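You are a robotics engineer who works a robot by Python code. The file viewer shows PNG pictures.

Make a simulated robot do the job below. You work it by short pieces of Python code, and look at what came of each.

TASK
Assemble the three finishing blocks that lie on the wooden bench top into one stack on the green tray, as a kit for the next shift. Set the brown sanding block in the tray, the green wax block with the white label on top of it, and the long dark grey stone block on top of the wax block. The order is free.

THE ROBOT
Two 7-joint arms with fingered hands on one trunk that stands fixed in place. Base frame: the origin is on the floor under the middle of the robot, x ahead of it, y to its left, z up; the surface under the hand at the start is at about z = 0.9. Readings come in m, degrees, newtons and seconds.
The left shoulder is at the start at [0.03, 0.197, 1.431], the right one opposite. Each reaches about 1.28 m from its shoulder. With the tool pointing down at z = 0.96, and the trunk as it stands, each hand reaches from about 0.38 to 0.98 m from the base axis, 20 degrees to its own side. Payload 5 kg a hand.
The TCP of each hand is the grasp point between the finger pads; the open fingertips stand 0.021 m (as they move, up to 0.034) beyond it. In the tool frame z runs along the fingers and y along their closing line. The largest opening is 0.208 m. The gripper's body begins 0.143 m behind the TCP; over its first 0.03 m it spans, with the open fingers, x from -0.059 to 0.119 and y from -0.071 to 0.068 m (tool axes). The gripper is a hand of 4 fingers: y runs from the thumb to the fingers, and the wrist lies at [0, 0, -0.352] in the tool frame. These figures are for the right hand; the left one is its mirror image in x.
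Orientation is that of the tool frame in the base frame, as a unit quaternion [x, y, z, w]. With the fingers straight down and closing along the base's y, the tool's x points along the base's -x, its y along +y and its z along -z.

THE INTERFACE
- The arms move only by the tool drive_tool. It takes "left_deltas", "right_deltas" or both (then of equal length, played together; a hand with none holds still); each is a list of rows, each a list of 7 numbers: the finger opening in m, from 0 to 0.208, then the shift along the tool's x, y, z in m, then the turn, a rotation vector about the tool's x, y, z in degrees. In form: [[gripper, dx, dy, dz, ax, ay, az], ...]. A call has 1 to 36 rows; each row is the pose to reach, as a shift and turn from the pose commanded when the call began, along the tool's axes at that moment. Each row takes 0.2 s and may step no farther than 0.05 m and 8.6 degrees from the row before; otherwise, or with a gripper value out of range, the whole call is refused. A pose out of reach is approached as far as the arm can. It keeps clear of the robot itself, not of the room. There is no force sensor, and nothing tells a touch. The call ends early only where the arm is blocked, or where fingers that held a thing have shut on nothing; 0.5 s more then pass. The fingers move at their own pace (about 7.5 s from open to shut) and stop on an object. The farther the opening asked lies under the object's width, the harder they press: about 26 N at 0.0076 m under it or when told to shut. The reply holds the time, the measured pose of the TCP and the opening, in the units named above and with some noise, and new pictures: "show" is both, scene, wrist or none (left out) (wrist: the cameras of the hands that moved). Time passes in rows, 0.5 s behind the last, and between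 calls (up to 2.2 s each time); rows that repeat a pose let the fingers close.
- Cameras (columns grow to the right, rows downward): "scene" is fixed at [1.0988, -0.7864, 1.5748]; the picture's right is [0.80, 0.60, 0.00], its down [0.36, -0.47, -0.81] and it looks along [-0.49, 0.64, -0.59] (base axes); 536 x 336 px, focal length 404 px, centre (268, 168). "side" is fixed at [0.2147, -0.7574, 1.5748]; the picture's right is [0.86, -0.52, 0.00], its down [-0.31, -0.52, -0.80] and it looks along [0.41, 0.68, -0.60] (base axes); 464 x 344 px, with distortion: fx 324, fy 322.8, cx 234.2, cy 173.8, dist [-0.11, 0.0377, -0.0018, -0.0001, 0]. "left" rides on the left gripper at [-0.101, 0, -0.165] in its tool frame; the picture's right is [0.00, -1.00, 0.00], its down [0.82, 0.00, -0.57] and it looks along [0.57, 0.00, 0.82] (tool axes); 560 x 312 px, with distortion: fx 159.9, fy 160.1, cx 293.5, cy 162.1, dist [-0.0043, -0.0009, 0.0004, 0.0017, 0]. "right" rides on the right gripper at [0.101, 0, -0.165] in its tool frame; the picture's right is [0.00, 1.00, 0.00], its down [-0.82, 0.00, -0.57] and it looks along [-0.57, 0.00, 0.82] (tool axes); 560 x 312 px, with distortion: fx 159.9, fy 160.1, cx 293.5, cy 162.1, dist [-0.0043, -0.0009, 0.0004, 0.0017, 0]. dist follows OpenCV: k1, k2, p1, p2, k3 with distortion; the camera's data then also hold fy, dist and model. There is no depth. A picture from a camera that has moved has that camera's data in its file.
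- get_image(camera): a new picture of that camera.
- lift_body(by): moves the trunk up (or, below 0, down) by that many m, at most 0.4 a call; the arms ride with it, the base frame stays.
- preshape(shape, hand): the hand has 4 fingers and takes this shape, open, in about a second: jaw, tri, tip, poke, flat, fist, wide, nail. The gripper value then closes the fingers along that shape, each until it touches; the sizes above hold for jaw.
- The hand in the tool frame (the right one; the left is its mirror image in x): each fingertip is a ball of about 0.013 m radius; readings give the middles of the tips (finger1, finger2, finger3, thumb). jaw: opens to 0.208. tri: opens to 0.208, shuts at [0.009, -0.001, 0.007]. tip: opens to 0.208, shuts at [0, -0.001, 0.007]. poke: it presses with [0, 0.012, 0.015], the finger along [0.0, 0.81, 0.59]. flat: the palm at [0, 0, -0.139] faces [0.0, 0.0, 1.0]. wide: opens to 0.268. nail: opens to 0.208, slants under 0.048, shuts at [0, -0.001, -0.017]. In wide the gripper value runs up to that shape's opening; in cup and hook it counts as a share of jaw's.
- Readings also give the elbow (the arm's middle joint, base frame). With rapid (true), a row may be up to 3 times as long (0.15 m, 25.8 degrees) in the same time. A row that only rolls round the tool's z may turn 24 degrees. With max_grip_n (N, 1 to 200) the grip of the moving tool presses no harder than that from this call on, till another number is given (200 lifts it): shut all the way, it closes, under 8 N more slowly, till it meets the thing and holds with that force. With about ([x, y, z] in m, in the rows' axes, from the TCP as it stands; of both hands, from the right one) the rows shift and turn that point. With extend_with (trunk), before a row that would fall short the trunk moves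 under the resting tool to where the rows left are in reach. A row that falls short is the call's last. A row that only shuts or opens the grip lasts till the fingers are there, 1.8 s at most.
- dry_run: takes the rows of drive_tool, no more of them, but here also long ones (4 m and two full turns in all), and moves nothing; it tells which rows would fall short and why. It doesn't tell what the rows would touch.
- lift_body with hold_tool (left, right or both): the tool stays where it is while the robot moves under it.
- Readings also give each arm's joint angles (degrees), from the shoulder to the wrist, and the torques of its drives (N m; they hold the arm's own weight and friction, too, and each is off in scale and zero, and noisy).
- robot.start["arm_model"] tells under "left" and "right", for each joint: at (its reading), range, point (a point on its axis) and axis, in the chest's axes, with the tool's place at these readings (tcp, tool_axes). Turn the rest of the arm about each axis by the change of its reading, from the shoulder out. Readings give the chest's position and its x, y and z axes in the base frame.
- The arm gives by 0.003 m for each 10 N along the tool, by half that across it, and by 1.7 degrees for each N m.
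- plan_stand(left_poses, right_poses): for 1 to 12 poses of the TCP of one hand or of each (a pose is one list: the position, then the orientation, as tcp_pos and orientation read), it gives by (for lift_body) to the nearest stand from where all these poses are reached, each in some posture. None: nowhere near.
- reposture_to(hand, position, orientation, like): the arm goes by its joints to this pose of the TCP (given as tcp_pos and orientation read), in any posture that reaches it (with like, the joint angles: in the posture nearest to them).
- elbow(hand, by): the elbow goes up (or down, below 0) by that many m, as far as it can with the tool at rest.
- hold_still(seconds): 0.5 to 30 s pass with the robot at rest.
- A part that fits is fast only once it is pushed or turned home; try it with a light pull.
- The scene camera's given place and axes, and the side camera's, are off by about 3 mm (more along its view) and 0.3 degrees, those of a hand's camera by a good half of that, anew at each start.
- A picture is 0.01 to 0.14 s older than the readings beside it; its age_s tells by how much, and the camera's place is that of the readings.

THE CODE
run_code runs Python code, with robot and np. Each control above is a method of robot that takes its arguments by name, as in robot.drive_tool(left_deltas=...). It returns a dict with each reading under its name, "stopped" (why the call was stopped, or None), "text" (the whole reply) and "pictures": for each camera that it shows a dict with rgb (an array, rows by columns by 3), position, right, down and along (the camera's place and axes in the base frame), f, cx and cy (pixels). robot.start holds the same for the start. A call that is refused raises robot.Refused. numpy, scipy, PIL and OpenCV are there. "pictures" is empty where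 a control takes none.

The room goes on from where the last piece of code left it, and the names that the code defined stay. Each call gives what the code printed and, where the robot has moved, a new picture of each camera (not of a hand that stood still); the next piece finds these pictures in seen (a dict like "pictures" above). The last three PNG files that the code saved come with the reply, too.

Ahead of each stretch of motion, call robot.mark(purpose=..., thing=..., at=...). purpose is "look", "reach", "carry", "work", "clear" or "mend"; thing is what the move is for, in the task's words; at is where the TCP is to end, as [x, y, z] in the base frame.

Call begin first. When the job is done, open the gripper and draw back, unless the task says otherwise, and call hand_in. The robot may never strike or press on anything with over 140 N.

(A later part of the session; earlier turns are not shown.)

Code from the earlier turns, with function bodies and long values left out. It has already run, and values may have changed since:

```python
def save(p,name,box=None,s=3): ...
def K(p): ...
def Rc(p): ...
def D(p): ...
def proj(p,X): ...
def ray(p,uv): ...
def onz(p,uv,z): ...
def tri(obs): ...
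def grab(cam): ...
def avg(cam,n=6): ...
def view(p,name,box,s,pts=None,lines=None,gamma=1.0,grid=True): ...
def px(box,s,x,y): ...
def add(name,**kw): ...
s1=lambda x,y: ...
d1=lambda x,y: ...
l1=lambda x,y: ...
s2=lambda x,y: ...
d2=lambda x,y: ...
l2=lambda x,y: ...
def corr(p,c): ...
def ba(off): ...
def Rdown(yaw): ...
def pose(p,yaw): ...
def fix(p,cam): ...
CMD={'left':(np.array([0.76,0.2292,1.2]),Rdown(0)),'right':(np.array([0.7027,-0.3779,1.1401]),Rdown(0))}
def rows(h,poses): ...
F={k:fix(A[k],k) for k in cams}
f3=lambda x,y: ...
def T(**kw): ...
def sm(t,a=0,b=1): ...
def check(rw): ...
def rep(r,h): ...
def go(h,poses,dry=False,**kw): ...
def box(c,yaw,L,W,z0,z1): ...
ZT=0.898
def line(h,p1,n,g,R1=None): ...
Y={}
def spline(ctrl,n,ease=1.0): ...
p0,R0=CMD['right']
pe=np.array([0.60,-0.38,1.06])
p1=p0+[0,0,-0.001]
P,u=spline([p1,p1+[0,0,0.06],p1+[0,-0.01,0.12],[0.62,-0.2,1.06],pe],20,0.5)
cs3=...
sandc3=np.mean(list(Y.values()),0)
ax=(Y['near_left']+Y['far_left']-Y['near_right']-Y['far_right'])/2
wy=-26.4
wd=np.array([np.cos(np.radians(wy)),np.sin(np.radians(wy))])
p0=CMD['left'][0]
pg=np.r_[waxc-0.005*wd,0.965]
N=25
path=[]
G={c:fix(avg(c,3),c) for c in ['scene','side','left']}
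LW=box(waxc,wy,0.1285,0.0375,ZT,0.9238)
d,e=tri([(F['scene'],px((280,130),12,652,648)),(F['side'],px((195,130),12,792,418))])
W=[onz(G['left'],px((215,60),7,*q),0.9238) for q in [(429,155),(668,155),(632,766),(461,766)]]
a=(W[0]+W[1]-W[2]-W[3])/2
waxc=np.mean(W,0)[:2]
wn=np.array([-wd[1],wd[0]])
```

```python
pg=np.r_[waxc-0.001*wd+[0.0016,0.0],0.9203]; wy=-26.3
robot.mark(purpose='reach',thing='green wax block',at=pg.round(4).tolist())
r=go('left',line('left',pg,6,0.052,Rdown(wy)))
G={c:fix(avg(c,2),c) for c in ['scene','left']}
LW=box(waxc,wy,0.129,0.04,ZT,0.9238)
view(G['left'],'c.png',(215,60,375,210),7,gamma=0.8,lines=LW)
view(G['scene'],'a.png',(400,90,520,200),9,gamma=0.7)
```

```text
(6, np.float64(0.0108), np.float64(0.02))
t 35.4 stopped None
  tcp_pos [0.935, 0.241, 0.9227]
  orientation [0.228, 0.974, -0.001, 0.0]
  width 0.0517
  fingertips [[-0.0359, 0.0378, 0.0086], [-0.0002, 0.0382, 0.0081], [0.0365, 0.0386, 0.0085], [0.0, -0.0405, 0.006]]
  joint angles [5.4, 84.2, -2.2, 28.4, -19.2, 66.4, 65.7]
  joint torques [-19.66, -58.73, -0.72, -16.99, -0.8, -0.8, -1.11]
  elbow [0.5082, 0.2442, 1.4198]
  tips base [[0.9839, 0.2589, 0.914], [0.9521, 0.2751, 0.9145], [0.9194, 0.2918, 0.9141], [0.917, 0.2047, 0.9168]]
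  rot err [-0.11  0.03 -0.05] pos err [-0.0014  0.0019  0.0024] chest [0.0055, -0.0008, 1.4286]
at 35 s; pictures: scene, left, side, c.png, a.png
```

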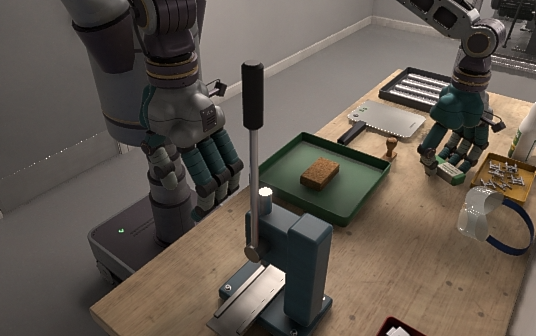

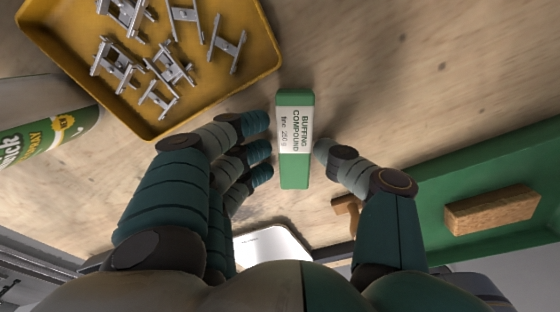

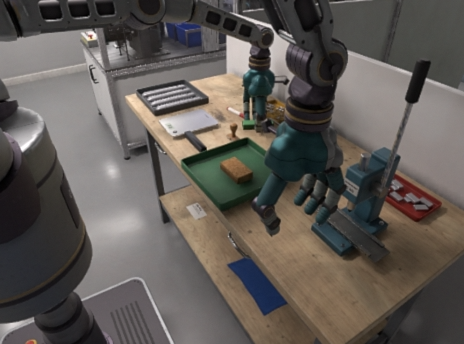

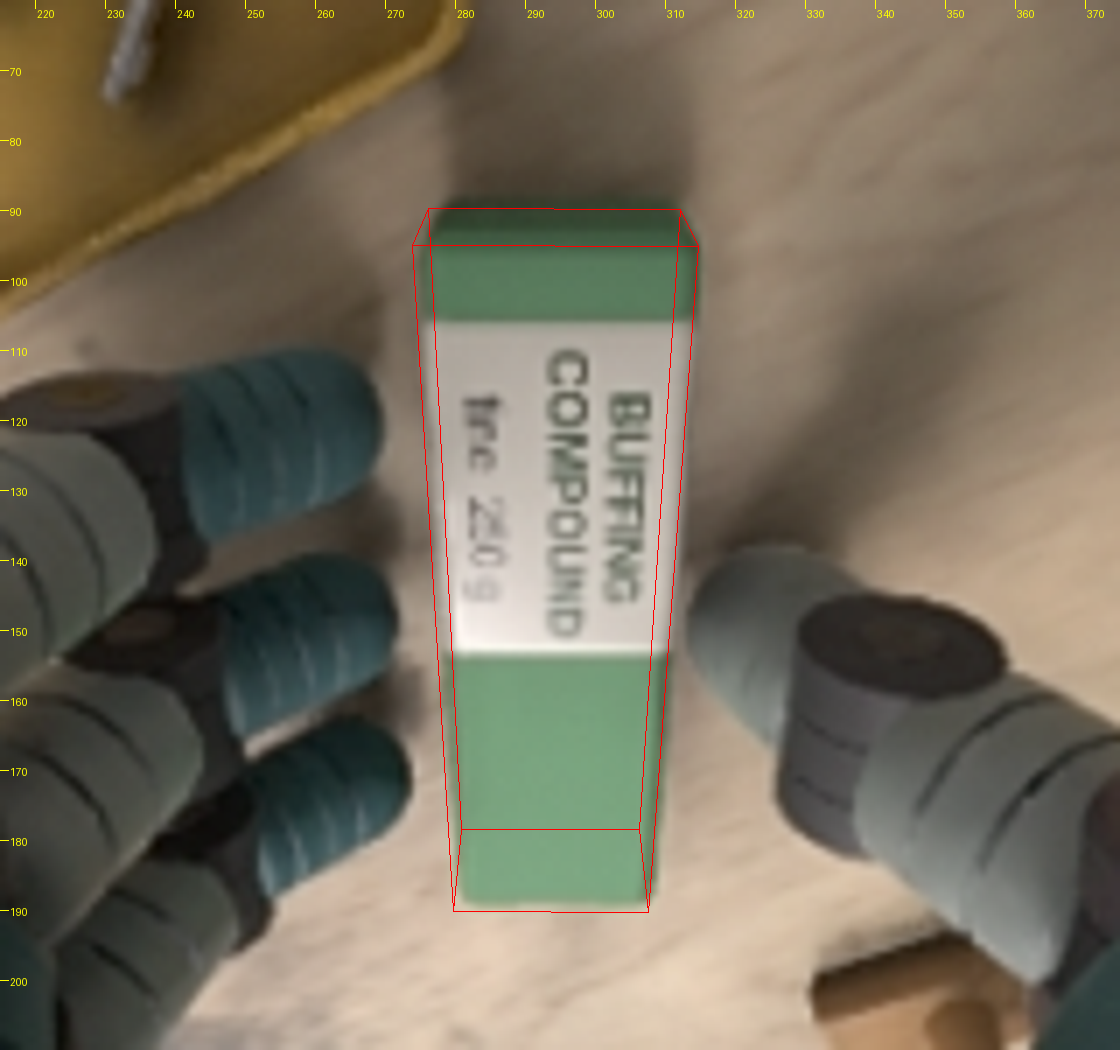

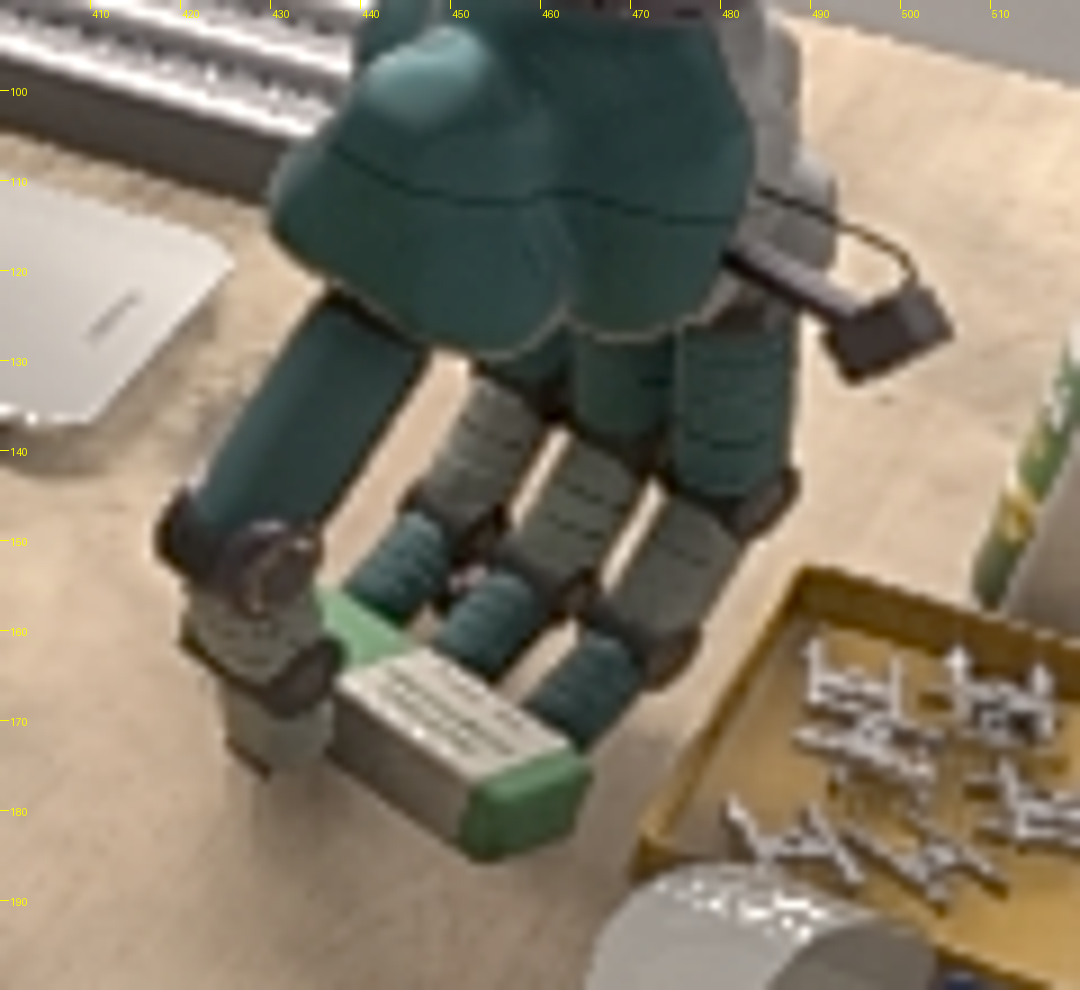

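```python
p0,R0=CMD['left']
r=go('left',[(0.032,p0,R0)],max_grip_n=15)
G={c:fix(avg(c,2),c) for c in ['scene','left']}
view(G['left'],'c.png',(215,60,375,210),7,gamma=0.8,lines=LW)
rgw=r; GW=G
```

```text
(1, np.float64(0.0), np.float64(0.0))
t 36.8 stopped None
  tcp_pos [0.9356, 0.2396, 0.9236]
  orientation [0.226, 0.974, -0.002, 0.0]
  width 0.039
  fingertips [[-0.0377, 0.0304, 0.008], [-0.0001, 0.0297, 0.0078], [0.0369, 0.0305, 0.0079], [0.0004, -0.0338, 0.0049]]
  joint angles [5.4, 84.3, -2.2, 28.3, -19.2, 66.3, 65.8]
  joint torques [-19.35, -59.58, 0.55, -18.13, -1.15, -1.15, -1.24]
  elbow [0.5066, 0.2422, 1.4197]
  tips base [[0.9828, 0.2503, 0.9155], [0.9488, 0.2662, 0.9157], [0.9159, 0.2832, 0.9155], [0.9204, 0.2094, 0.9188]]
  rot err [-0.22  0.05  0.17] pos err [-0.0008  0.0005  0.0033] chest [0.0058, -0.0009, 1.4285]
at 37 s; pictures: scene, left, side, c.png
```

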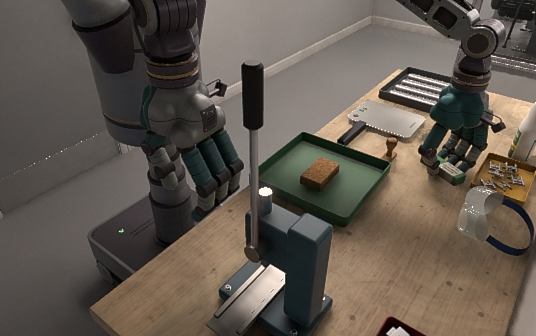

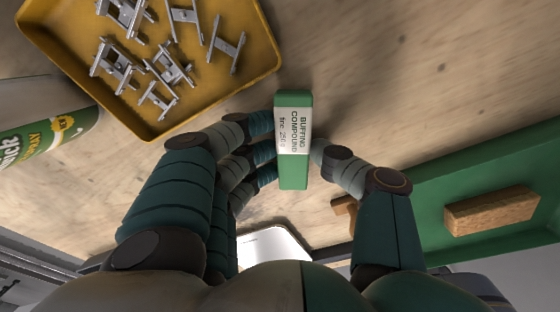

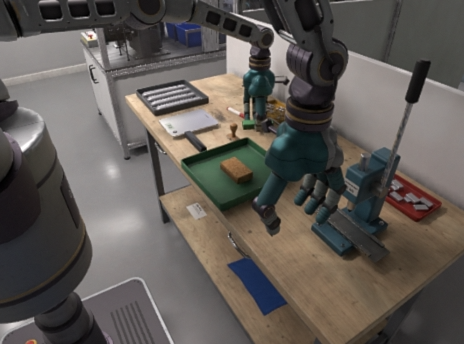

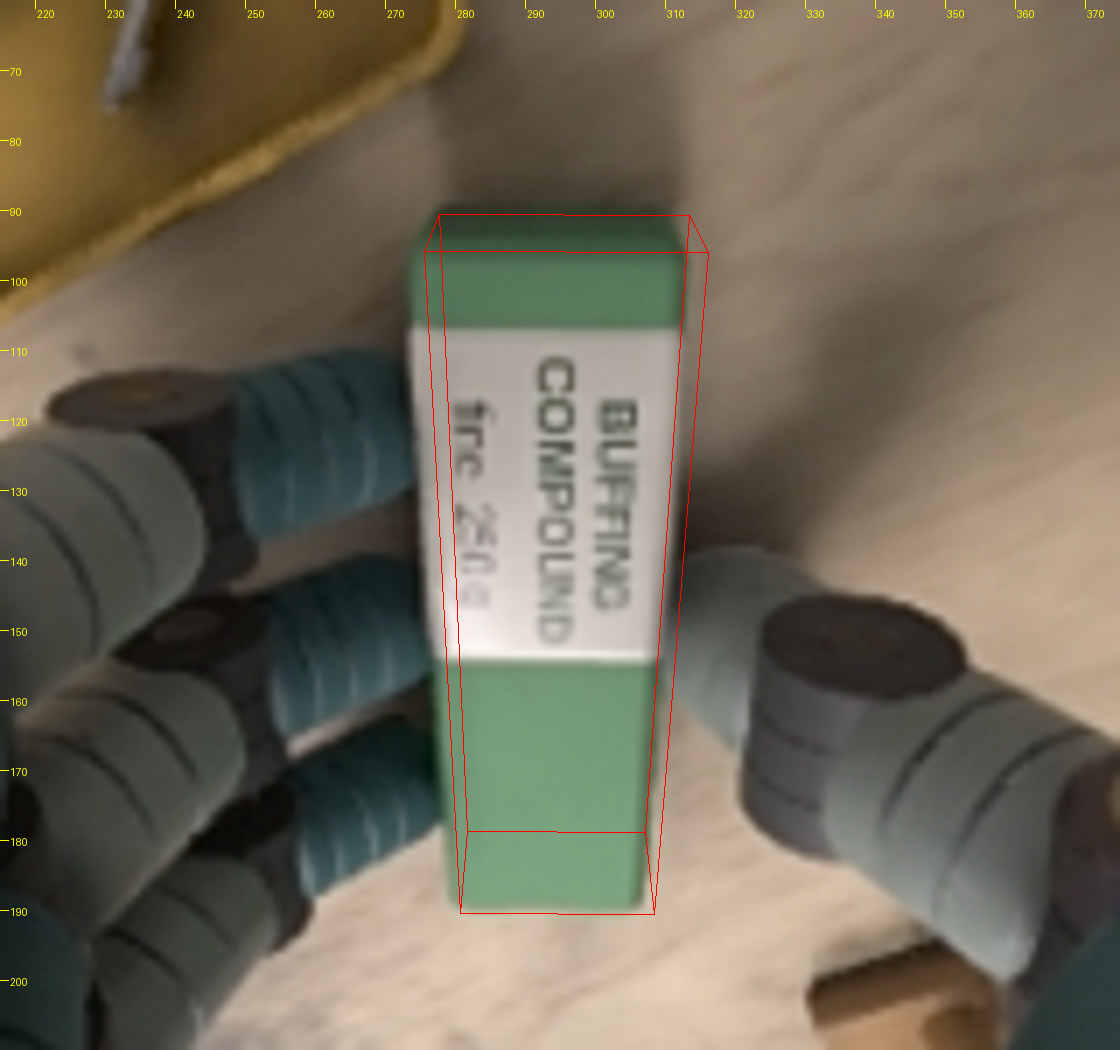

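```python
p0,R0=CMD['left']; pt=np.array([0.683,0.001,0.972]); sy=-87.5
P,u=spline([p0,p0+[0,0,0.055],[0.915,0.215,1.035],[0.80,0.10,1.035],pt+[0.01,0.01,0.055],pt+[0,0,0.025],pt],25,0.4)
path=[(0.032,p,Rdown(wy+(sy-wy)*sm((i+1)/25,.2,.9))) for i,p in enumerate(P)]
robot.mark(purpose='carry',thing='green wax block',at=[0.683,0.001,0.956])
r=go('left',path)
G={c:fix(avg(c,3),c) for c in ['scene','side','left']}
LS=box(sandc3,sy,0.11,0.061,0.902,0.9305)
view(G['left'],'c.png',(215,60,375,210),7,gamma=0.8,lines=LS)
view(G['scene'],'a.png',(280,120,370,200),12,gamma=0.7)
view(G['side'],'b.png',(195,125,285,195),12,gamma=0.7)
```

```text
(25, np.float64(0.0297), np.float64(5.24))
t 43.0 stopped None
  tcp_pos [0.6801, 0.001, 0.9727]
  orientation [0.691, 0.722, -0.003, 0.0]
  width 0.0376
  fingertips [[-0.0377, 0.0304, 0.008], [-0.0001, 0.0297, 0.0078], [0.0369, 0.0305, 0.0079], [0.0004, -0.0338, 0.0049]]
  joint angles [-9.8, 58.2, 4.0, 95.7, -39.7, 37.3, 48.9]
  joint torques [-19.29, -51.36, 7.58, -13.34, -0.39, -0.81, -0.77]
  elbow [0.4543, 0.2001, 1.6591]
  tips base [[0.7121, -0.0354, 0.9647], [0.7097, 0.0022, 0.9648], [0.7089, 0.0392, 0.9645], [0.6463, -0.0001, 0.9679]]
  rot err [-0.25  0.24  0.01] pos err [-0.0029  0.      0.0007] chest [0.0066, -0.0011, 1.4288]
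at 43 s; pictures: scene, left, side, c.png, a.png, b.png
```

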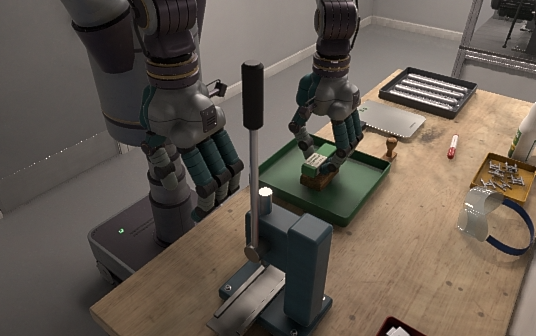

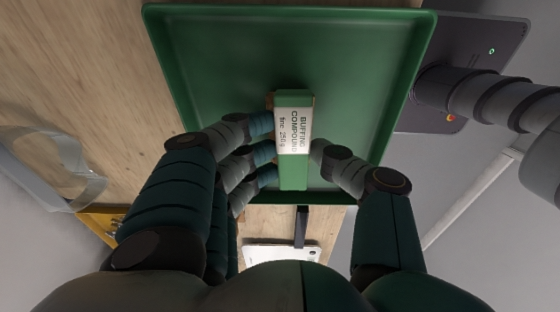

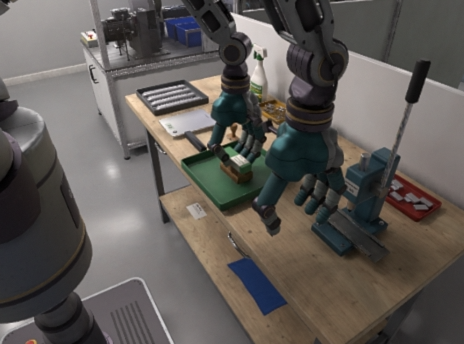

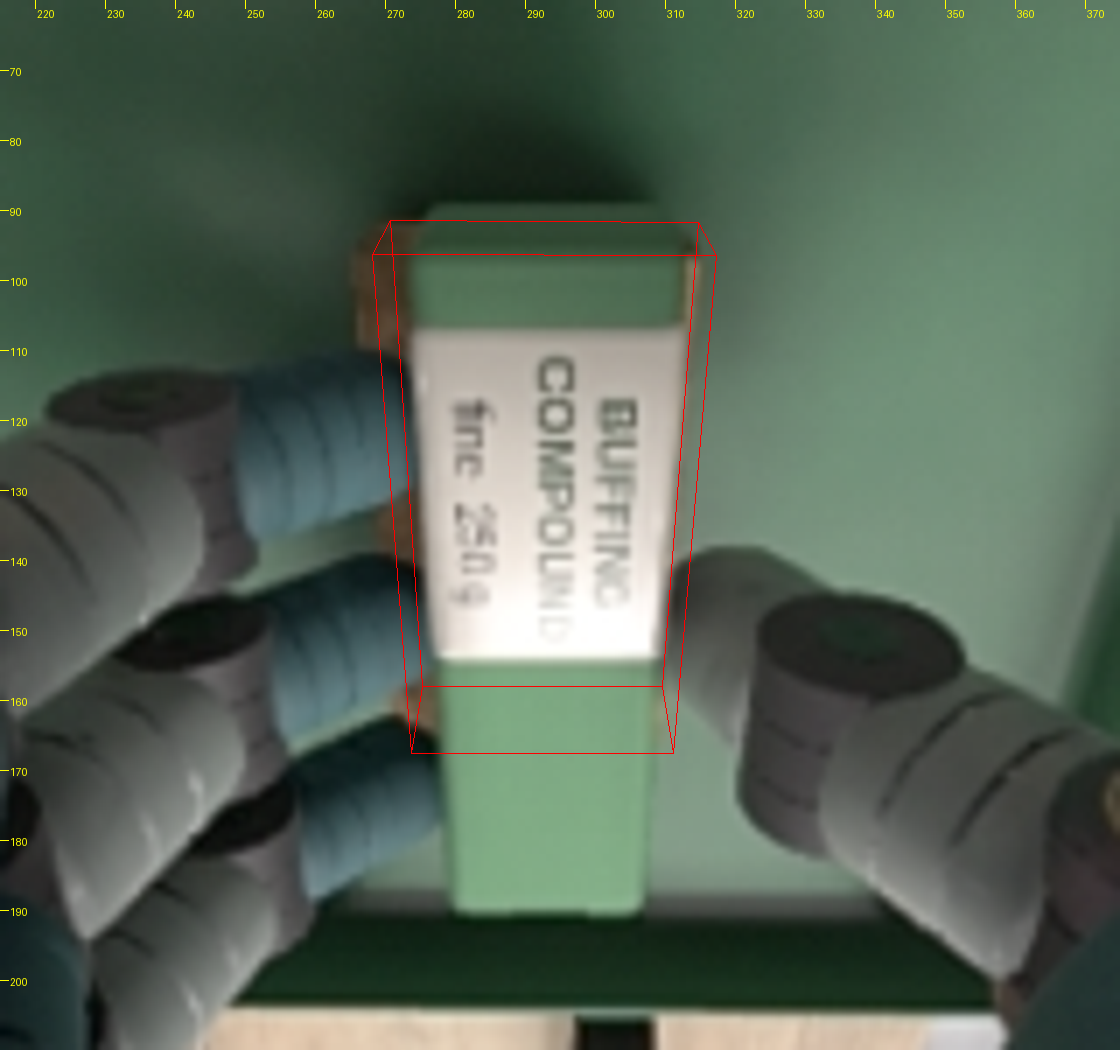

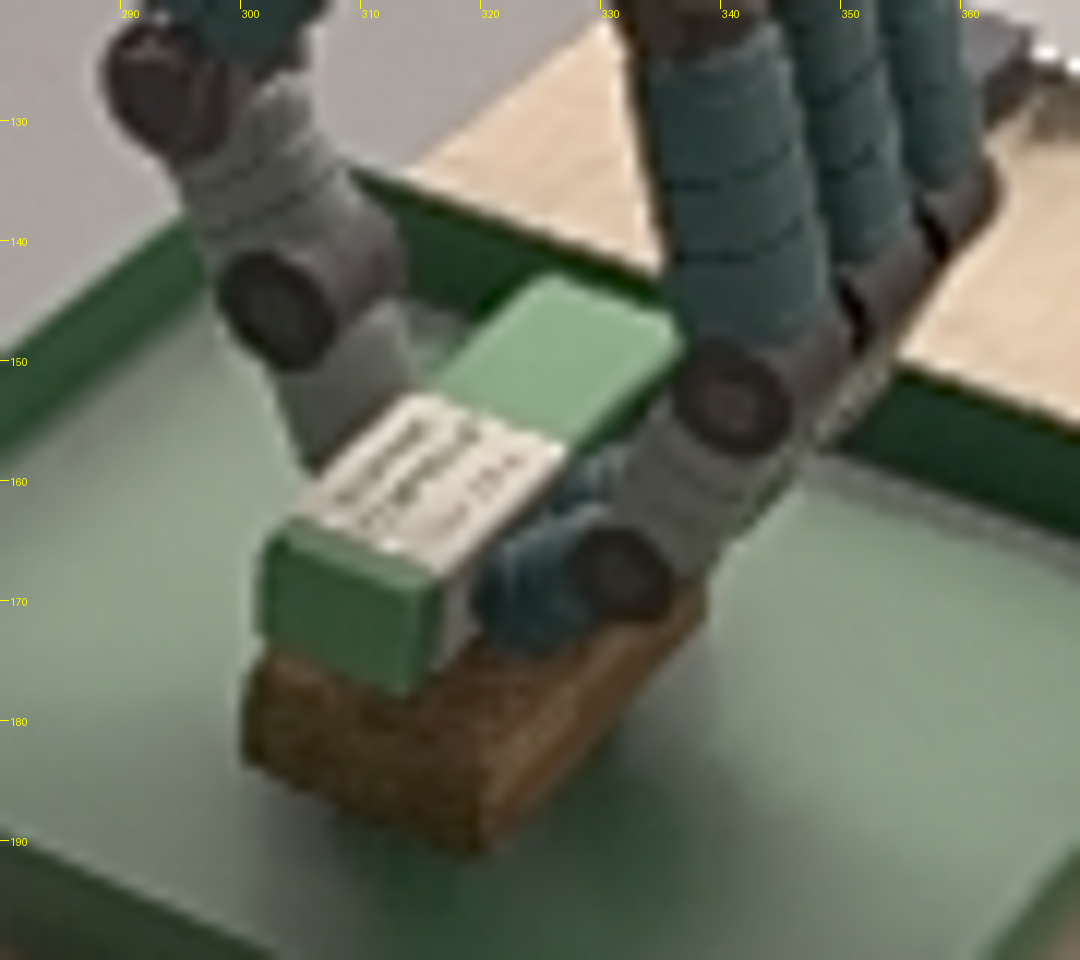

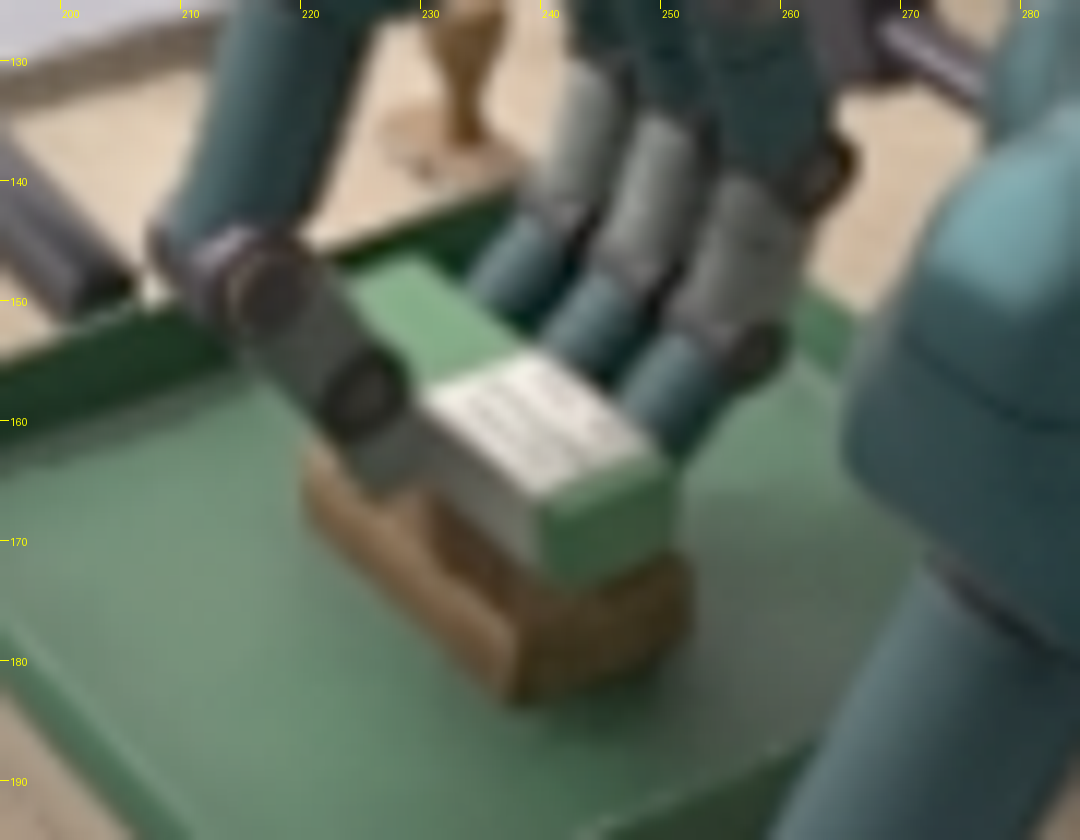

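```python
pt=np.array([0.6865,0.0012,0.9538])
robot.mark(purpose='carry',thing='green wax block',at=pt.tolist())
r=go('left',line('left',pt,5,0.032))
G={c:fix(avg(c,3),c) for c in ['scene','side','left']}
view(G['left'],'c.png',(215,60,375,210),7,gamma=0.8)
view(G['scene'],'a.png',(280,120,370,200),12,gamma=0.7)
view(G['side'],'b.png',(195,125,285,195),12,gamma=0.7)
```

```text
(5, np.float64(0.0055), np.float64(0.0))
t 44.3 stopped None
  tcp_pos [0.6846, 0.0025, 0.9557]
  orientation [0.691, 0.723, 0.001, 0.0]
  width 0.0376
  fingertips [[-0.0377, 0.0304, 0.008], [-0.0001, 0.0297, 0.0078], [0.0369, 0.0305, 0.0079], [0.0004, -0.0338, 0.0049]]
  joint angles [-9.9, 59.9, 3.2, 94.8, -40.1, 36.4, 49.1]
  joint torques [-18.29, -48.32, 4.76, -11.61, -0.47, -1.21, -1.0]
  elbow [0.4581, 0.1956, 1.6469]
  tips base [[0.7167, -0.0338, 0.9477], [0.7143, 0.0038, 0.9479], [0.7134, 0.0408, 0.9479], [0.6508, 0.0014, 0.9508]]
  rot err [ 0.08 -0.08  0.09] pos err [-0.0019  0.0013  0.0019] chest [0.0061, -0.0011, 1.4289]
at 44 s; pictures: scene, left, side, c.png, a.png, b.png
```

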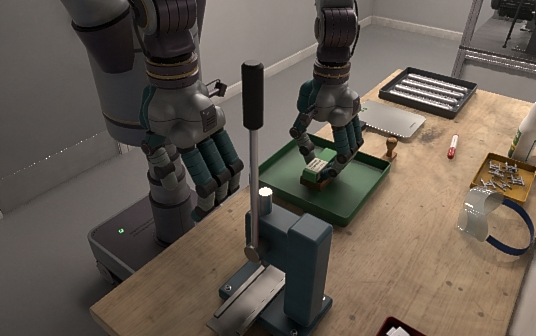

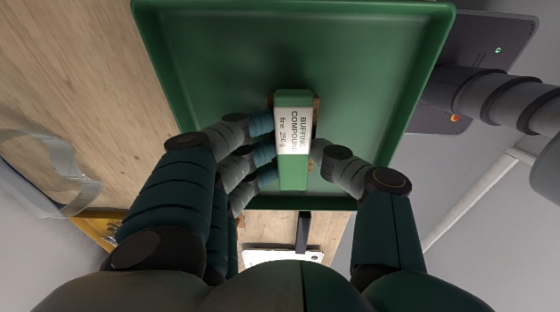

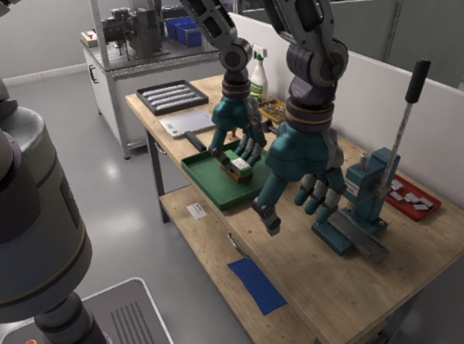

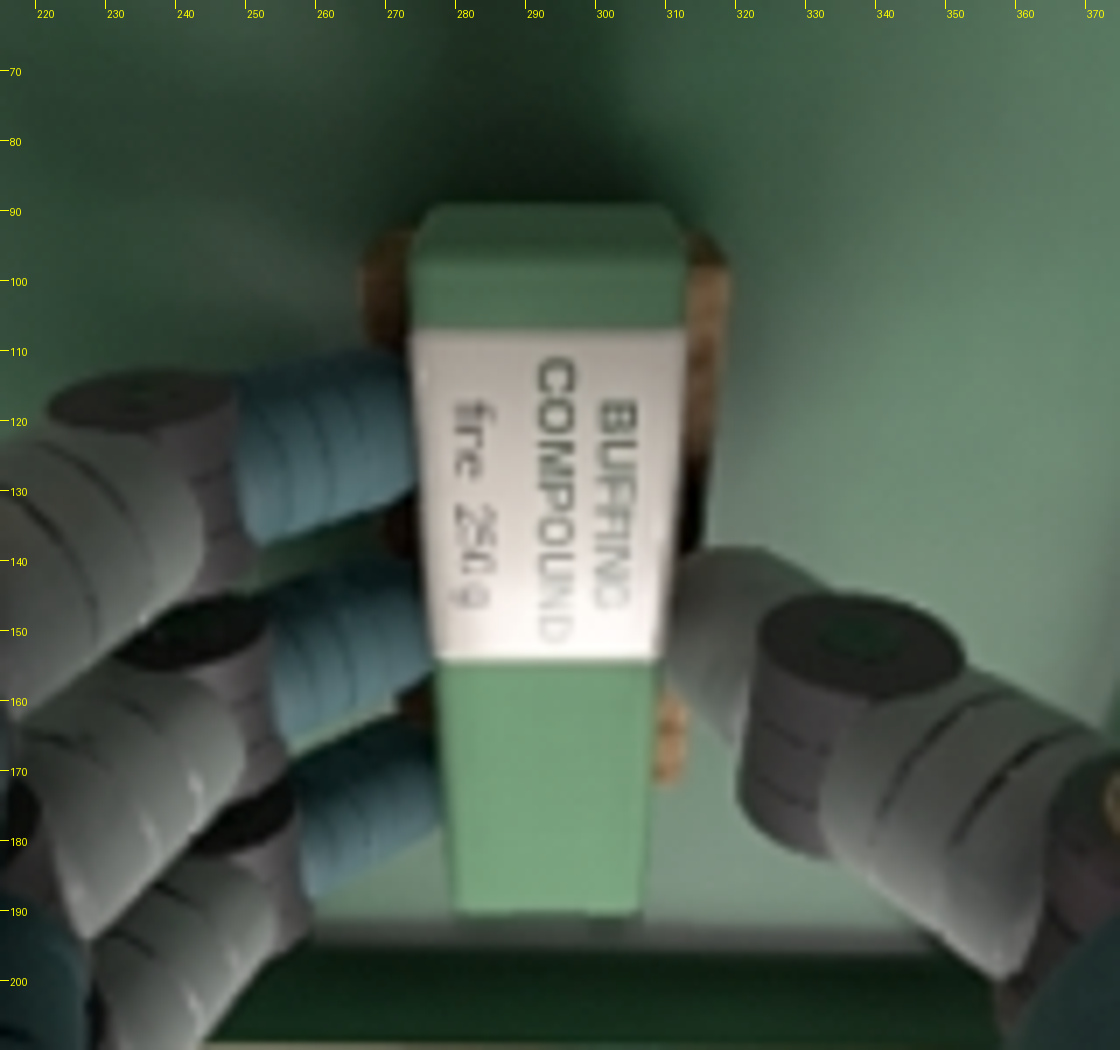

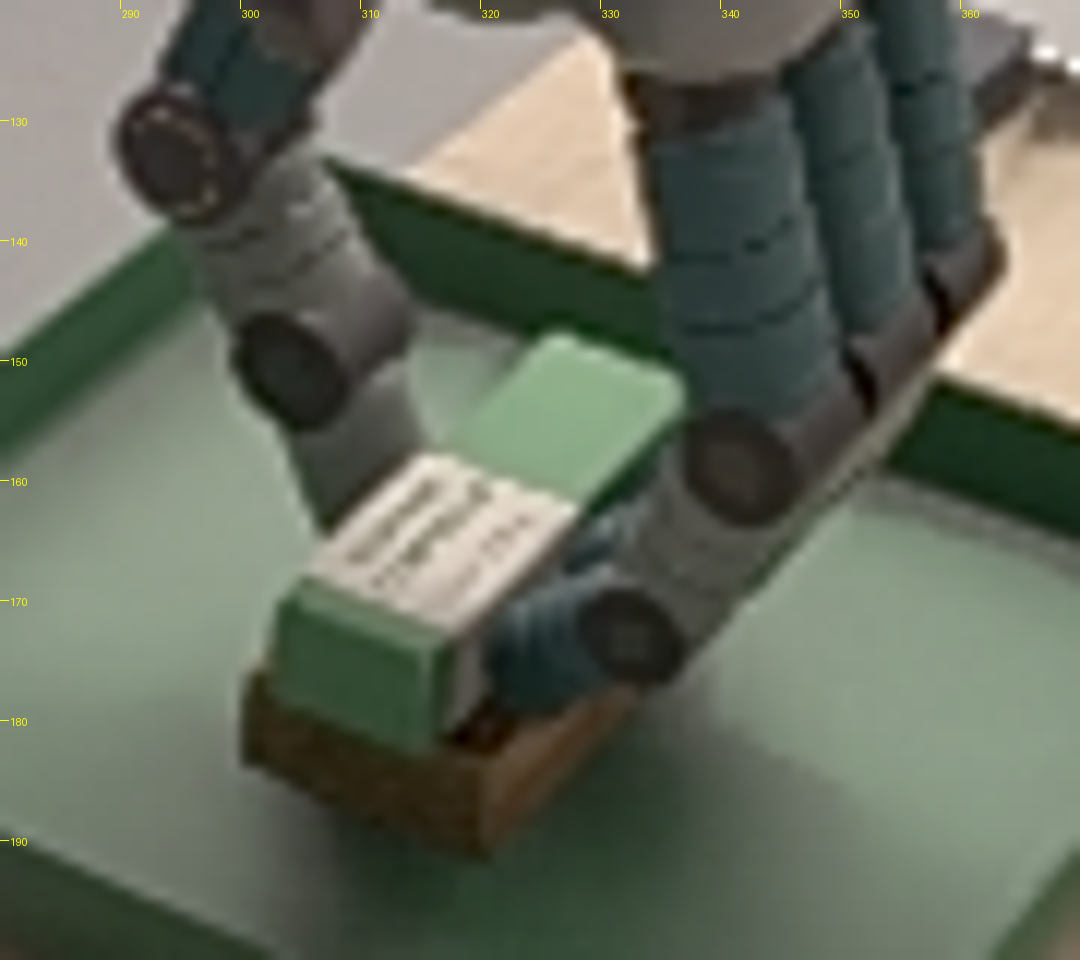

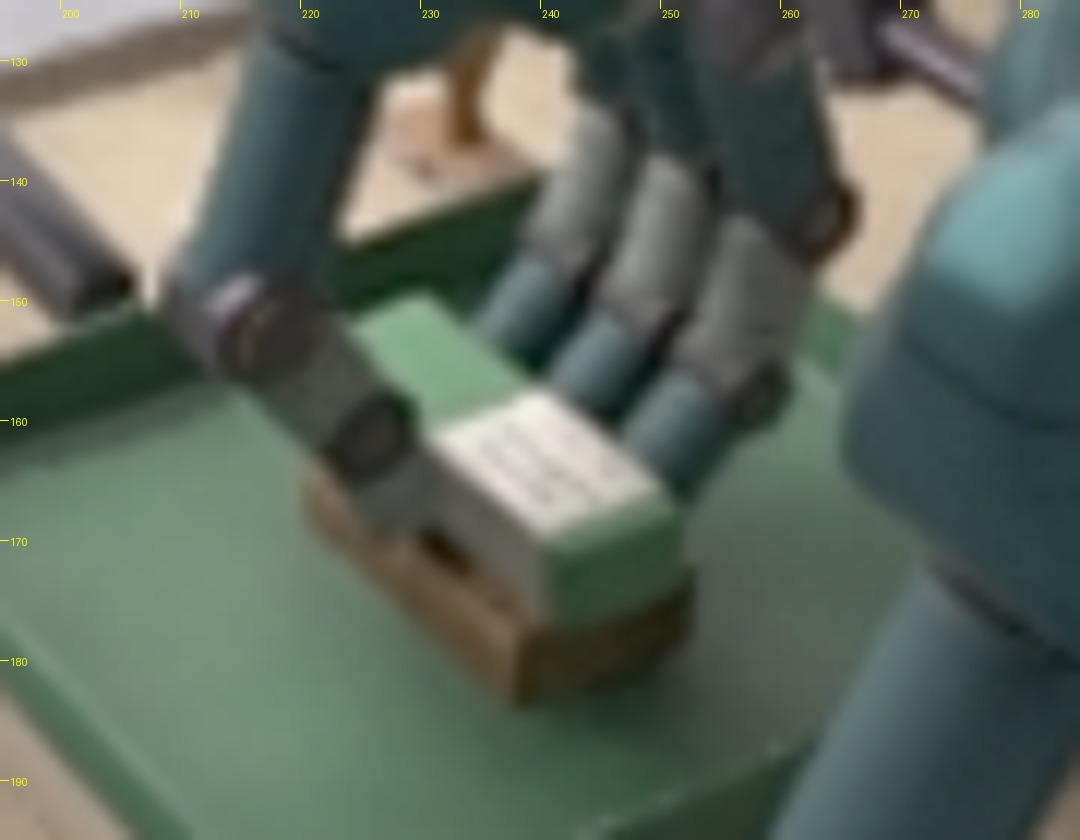

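```python
p0,R0=CMD['left']
robot.mark(purpose='clear',thing='green wax block',at=p0.tolist())
r=go('left',[(0.056,p0,R0)])
stc=np.array([0.6486,0.2505]); pg=np.r_[stc+[0.0015,0],0.958]
robot.mark(purpose='reach',thing='long dark grey stone block',at=[0.649,0.2505,0.92])
P,u=spline([p0,p0+[0,0,0.04],p0+[0,0.005,0.065],[0.665,0.13,1.02],pg+[0,-0.01,0.055],pg+[0,0,0.025],pg],18,0.4)
path=[(0.056 if i<7 else 0.044,p,Rdown(sy+(-90-sy)*sm((i+1)/18,.3,.9))) for i,p in enumerate(P)]
r=go('left',path)
G={c:fix(avg(c,4),c) for c in ['scene','side','left']}
LT=box(stc,-90,0.148,0.024,ZT,0.9208)
view(G['left'],'c.png',(215,60,375,210),7,gamma=0.7,lines=LT)
view(G['scene'],'a.png',(290,138,350,198),17,gamma=0.7)
view(G['side'],'b.png',(210,142,265,192),20,gamma=0.7)
```

```text
(1, np.float64(0.0), np.float64(0.0))
t 45.7 stopped None
  tcp_pos [0.6843, 0.0025, 0.9548]
  orientation [0.691, 0.723, 0.001, -0.001]
  width 0.0565
  fingertips [[-0.0368, 0.0424, 0.0076], [0.0004, 0.0421, 0.0086], [0.0371, 0.0407, 0.0068], [0.0001, -0.0431, 0.0062]]
  joint angles [-10.0, 60.0, 3.1, 94.7, -40.2, 36.3, 49.2]
  joint torques [-16.75, -50.97, 5.41, -13.15, -0.53, -0.6, -1.07]
  elbow [0.4564, 0.1944, 1.6513]
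  tips base [[0.7283, -0.0323, 0.9471], [0.7263, 0.0048, 0.9462], [0.7233, 0.0414, 0.9481], [0.6412, 0.0007, 0.9486]]
  rot err [0.16 0.   0.09] pos err [-0.0022  0.0013  0.001 ] chest [0.0064, -0.0011, 1.4288]
(18, np.float64(0.0303), np.float64(0.35))
t 50.2 stopped None
  tcp_pos [0.6482, 0.2529, 0.9597]
  orientation [0.708, 0.706, 0.0, 0.001]
  width 0.0443
  fingertips [[-0.0374, 0.0341, 0.0077], [0.0, 0.035, 0.0088], [0.0367, 0.0347, 0.0081], [0.0001, -0.0366, 0.0048]]
  joint angles [9.6, 48.2, 1.4, 105.6, -44.5, 30.4, 30.8]
  joint torques [-15.74, -46.67, 4.89, -9.12, -0.73, -0.7, -0.95]
  elbow [0.4108, 0.3535, 1.6772]
  tips base [[0.6822, 0.2154, 0.9521], [0.6832, 0.2528, 0.9509], [0.683, 0.2895, 0.9516], [0.6116, 0.2531, 0.9548]]
  rot err [-0.08 -0.08 -0.16] pos err [-0.0019  0.0024  0.0017] chest [0.0055, -0.0001, 1.4292]
at 50 s; pictures: scene, left, side, c.png, a.png, b.png
```

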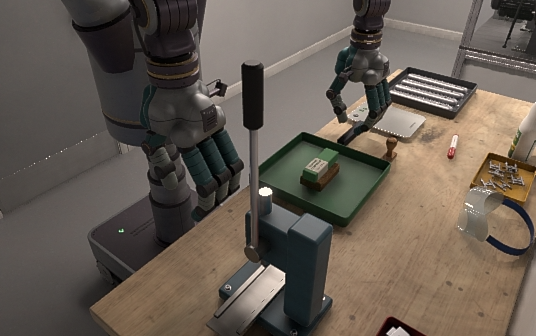

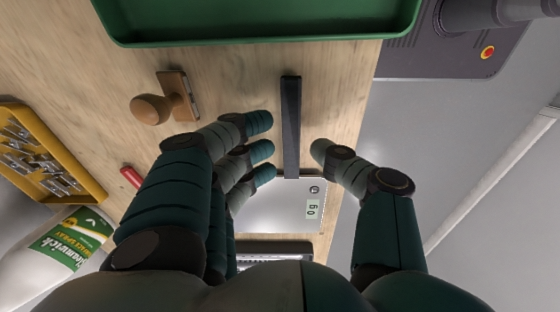

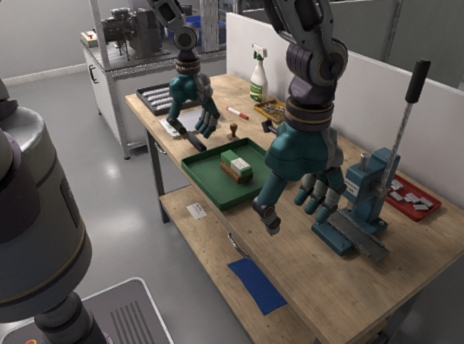

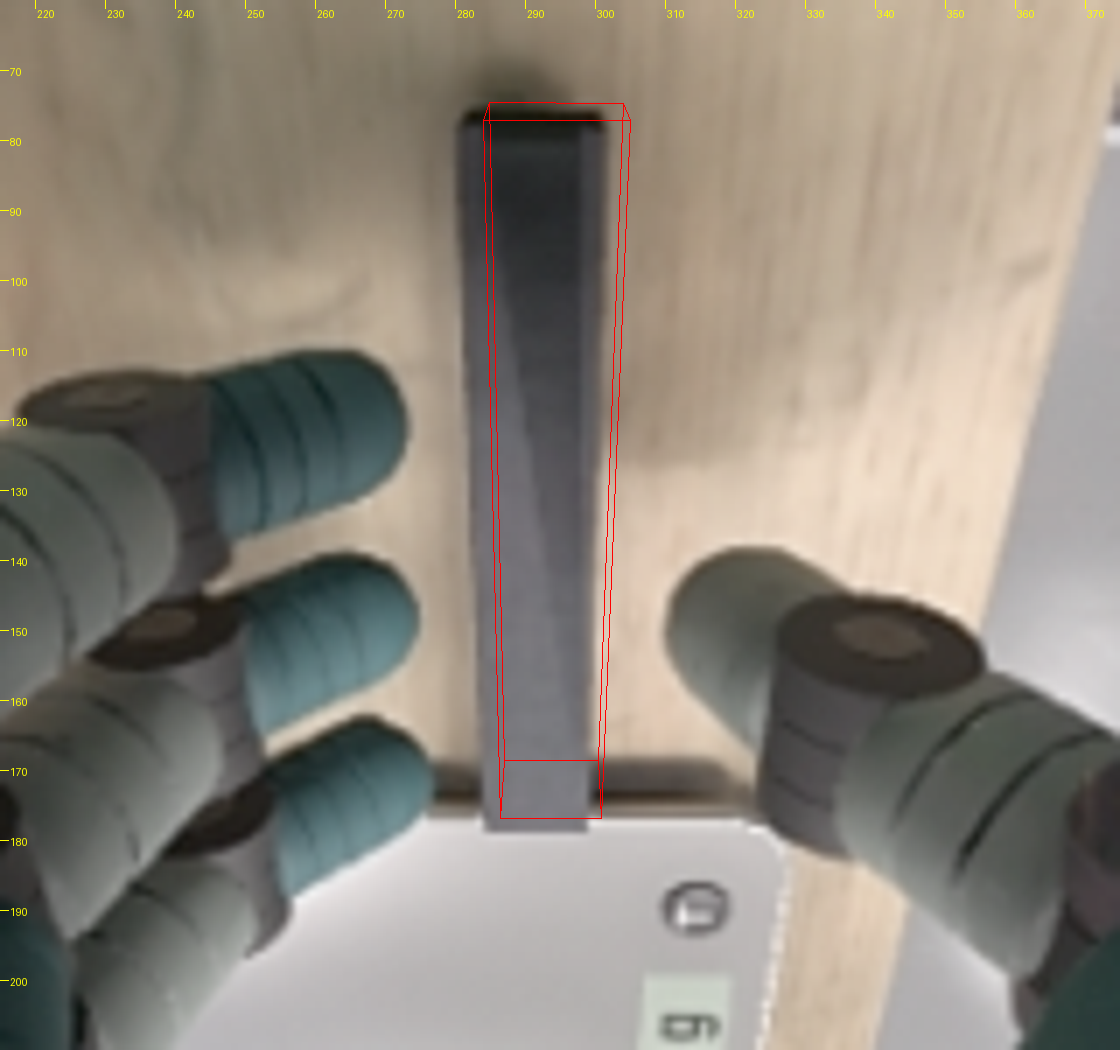

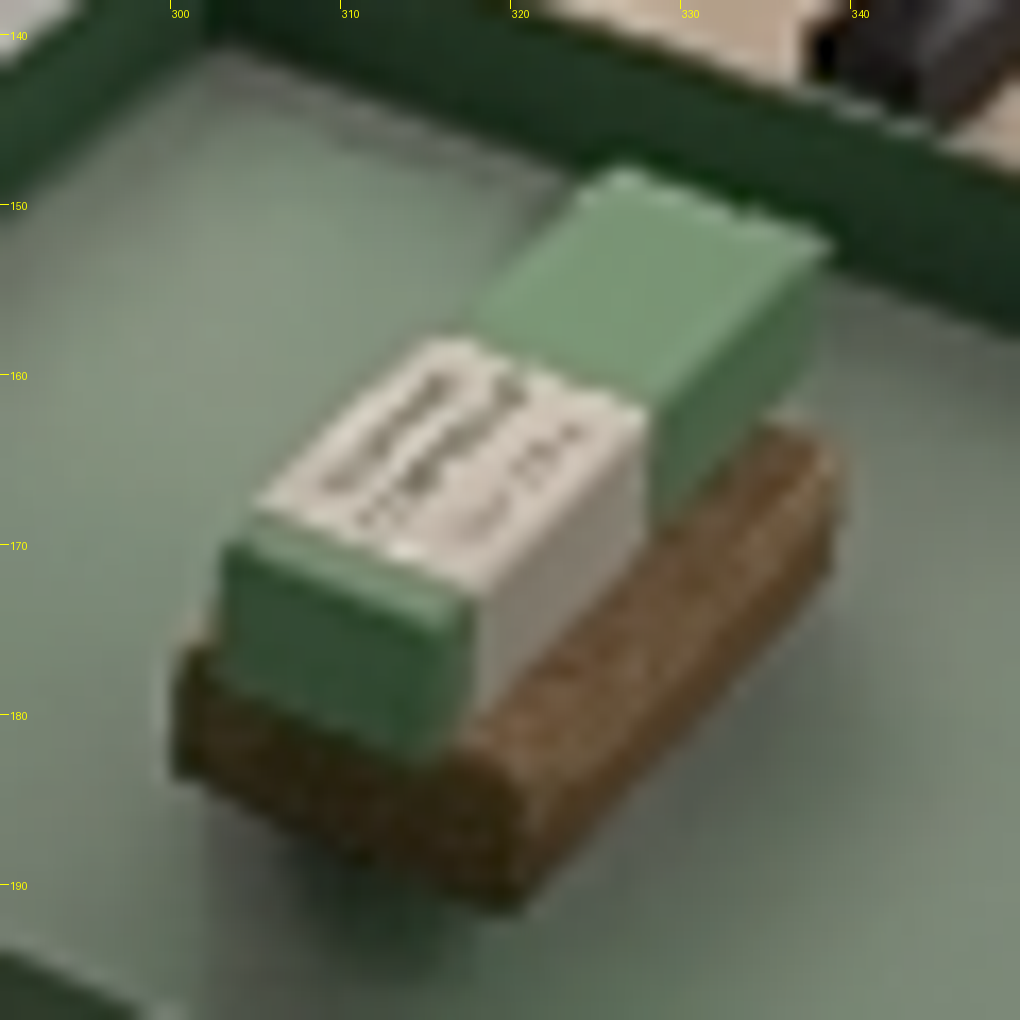

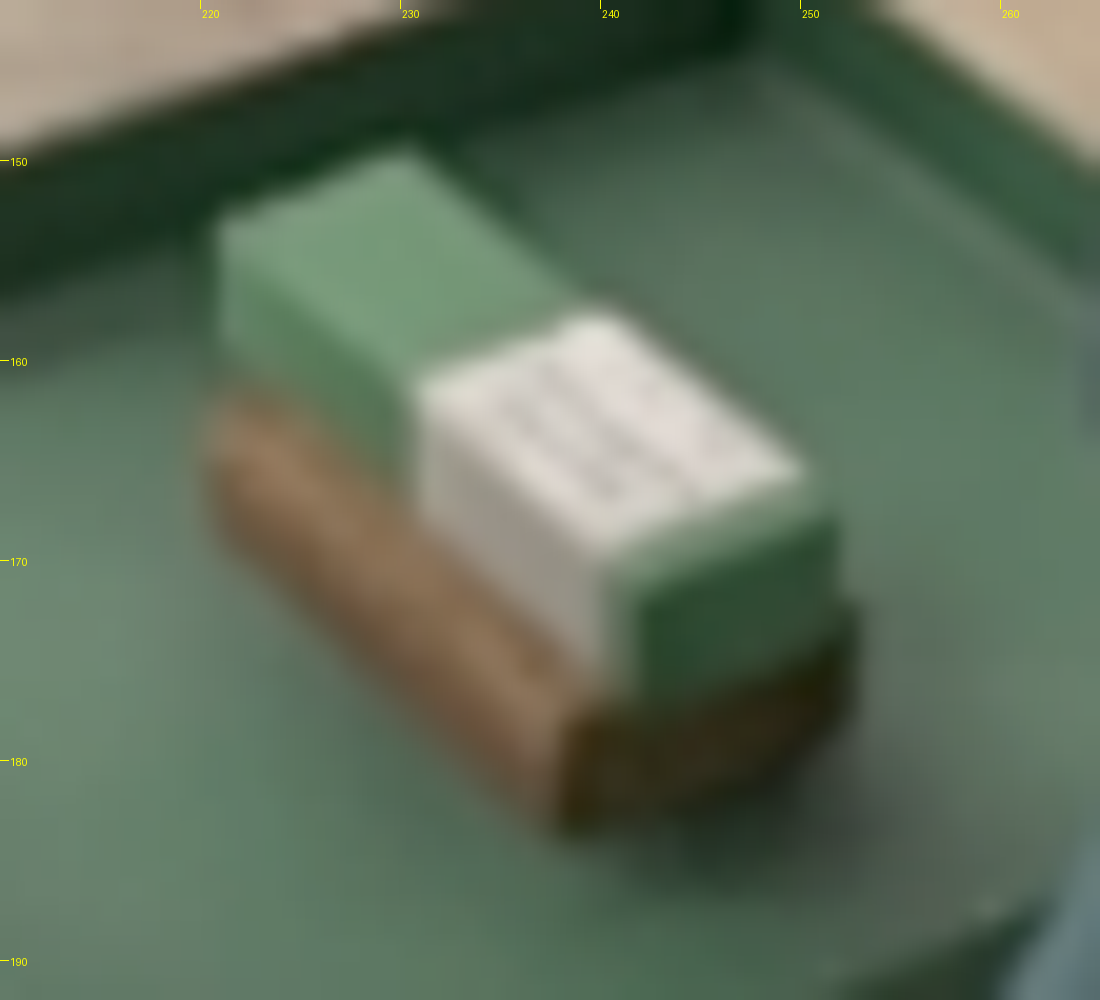

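```python
W=[onz(G['left'],px((215,60),7,*q),0.9215) for q in [(456,130),(607,130),(589,833),(483,833)]]
a=(W[0]+W[1]-W[2]-W[3])/2; ty=np.degrees(np.arctan2(a[1],a[0])); stc=np.mean(W,0)[:2]
print(stc,np.linalg.norm(a),ty,np.linalg.norm(W[0]-W[1]),np.linalg.norm(W[2]-W[3]))
Z=[tri([(G['scene'],px((290,138),17,*a)),(G['side'],px((210,142),20,*b))])[0] for a,b in [((618,160),(212,222)),((838,245),(408,137)),((438,632),(842,512)),((222,540),(640,592))]]
print(np.array(Z),np.mean(Z,0))
pg=np.r_[stc+[0.0022,-0.002],0.918]
robot.mark(purpose='reach',thing='long dark grey stone block',at=pg.round(4).tolist())
r=go('left',line('left',pg,6,0.040,Rdown(ty)))
G={c:fix(avg(c,3),c) for c in ['scene','side','left']}
LT=box(stc,ty,0.15,0.025,ZT,0.9215)
view(G['left'],'c.png',(215,60,375,210),7,gamma=0.7,lines=LT)
view(G['scene'],'a.png',(310,85,400,160),12,gamma=0.7)
view(G['side'],'b.png',(160,100,235,165),14,gamma=0.7)
```

```text
[0.65248323 0.25314051] 0.15067857209782984 -89.80363782004878 0.02462029861450299 0.025421864096874403
[[ 0.6595  0.0658  0.9576]
 [ 0.7003  0.0673  0.9587]
 [ 0.7046 -0.0621  0.9581]
 [ 0.666  -0.0619  0.9571]] [0.6826   0.002275 0.957875]
(6, np.float64(0.0097), np.float64(0.05))
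t 51.7 stopped None
  tcp_pos [0.6506, 0.2526, 0.9229]
  orientation [0.708, 0.706, 0.0, -0.002]
  width 0.0406
  fingertips [[-0.0381, 0.0328, 0.0081], [0.0, 0.0317, 0.0085], [0.0374, 0.0315, 0.0074], [0.0004, -0.0356, 0.0056]]
  joint angles [10.3, 52.2, 1.1, 103.1, -46.2, 29.2, 31.9]
  joint torques [-13.73, -42.81, 4.6, -6.48, -0.69, -1.63, -1.05]
  elbow [0.4274, 0.3513, 1.6493]
  tips base [[0.6833, 0.2144, 0.9146], [0.6823, 0.2525, 0.9143], [0.6822, 0.2899, 0.9155], [0.615, 0.2531, 0.9174]]
  rot err [ 0.16  0.16 -0.36] pos err [-0.0041  0.0015  0.0049] chest [0.0047, -0.001, 1.4284]
at 52 s; pictures: scene, left, side, c.png, a.png, b.png
```

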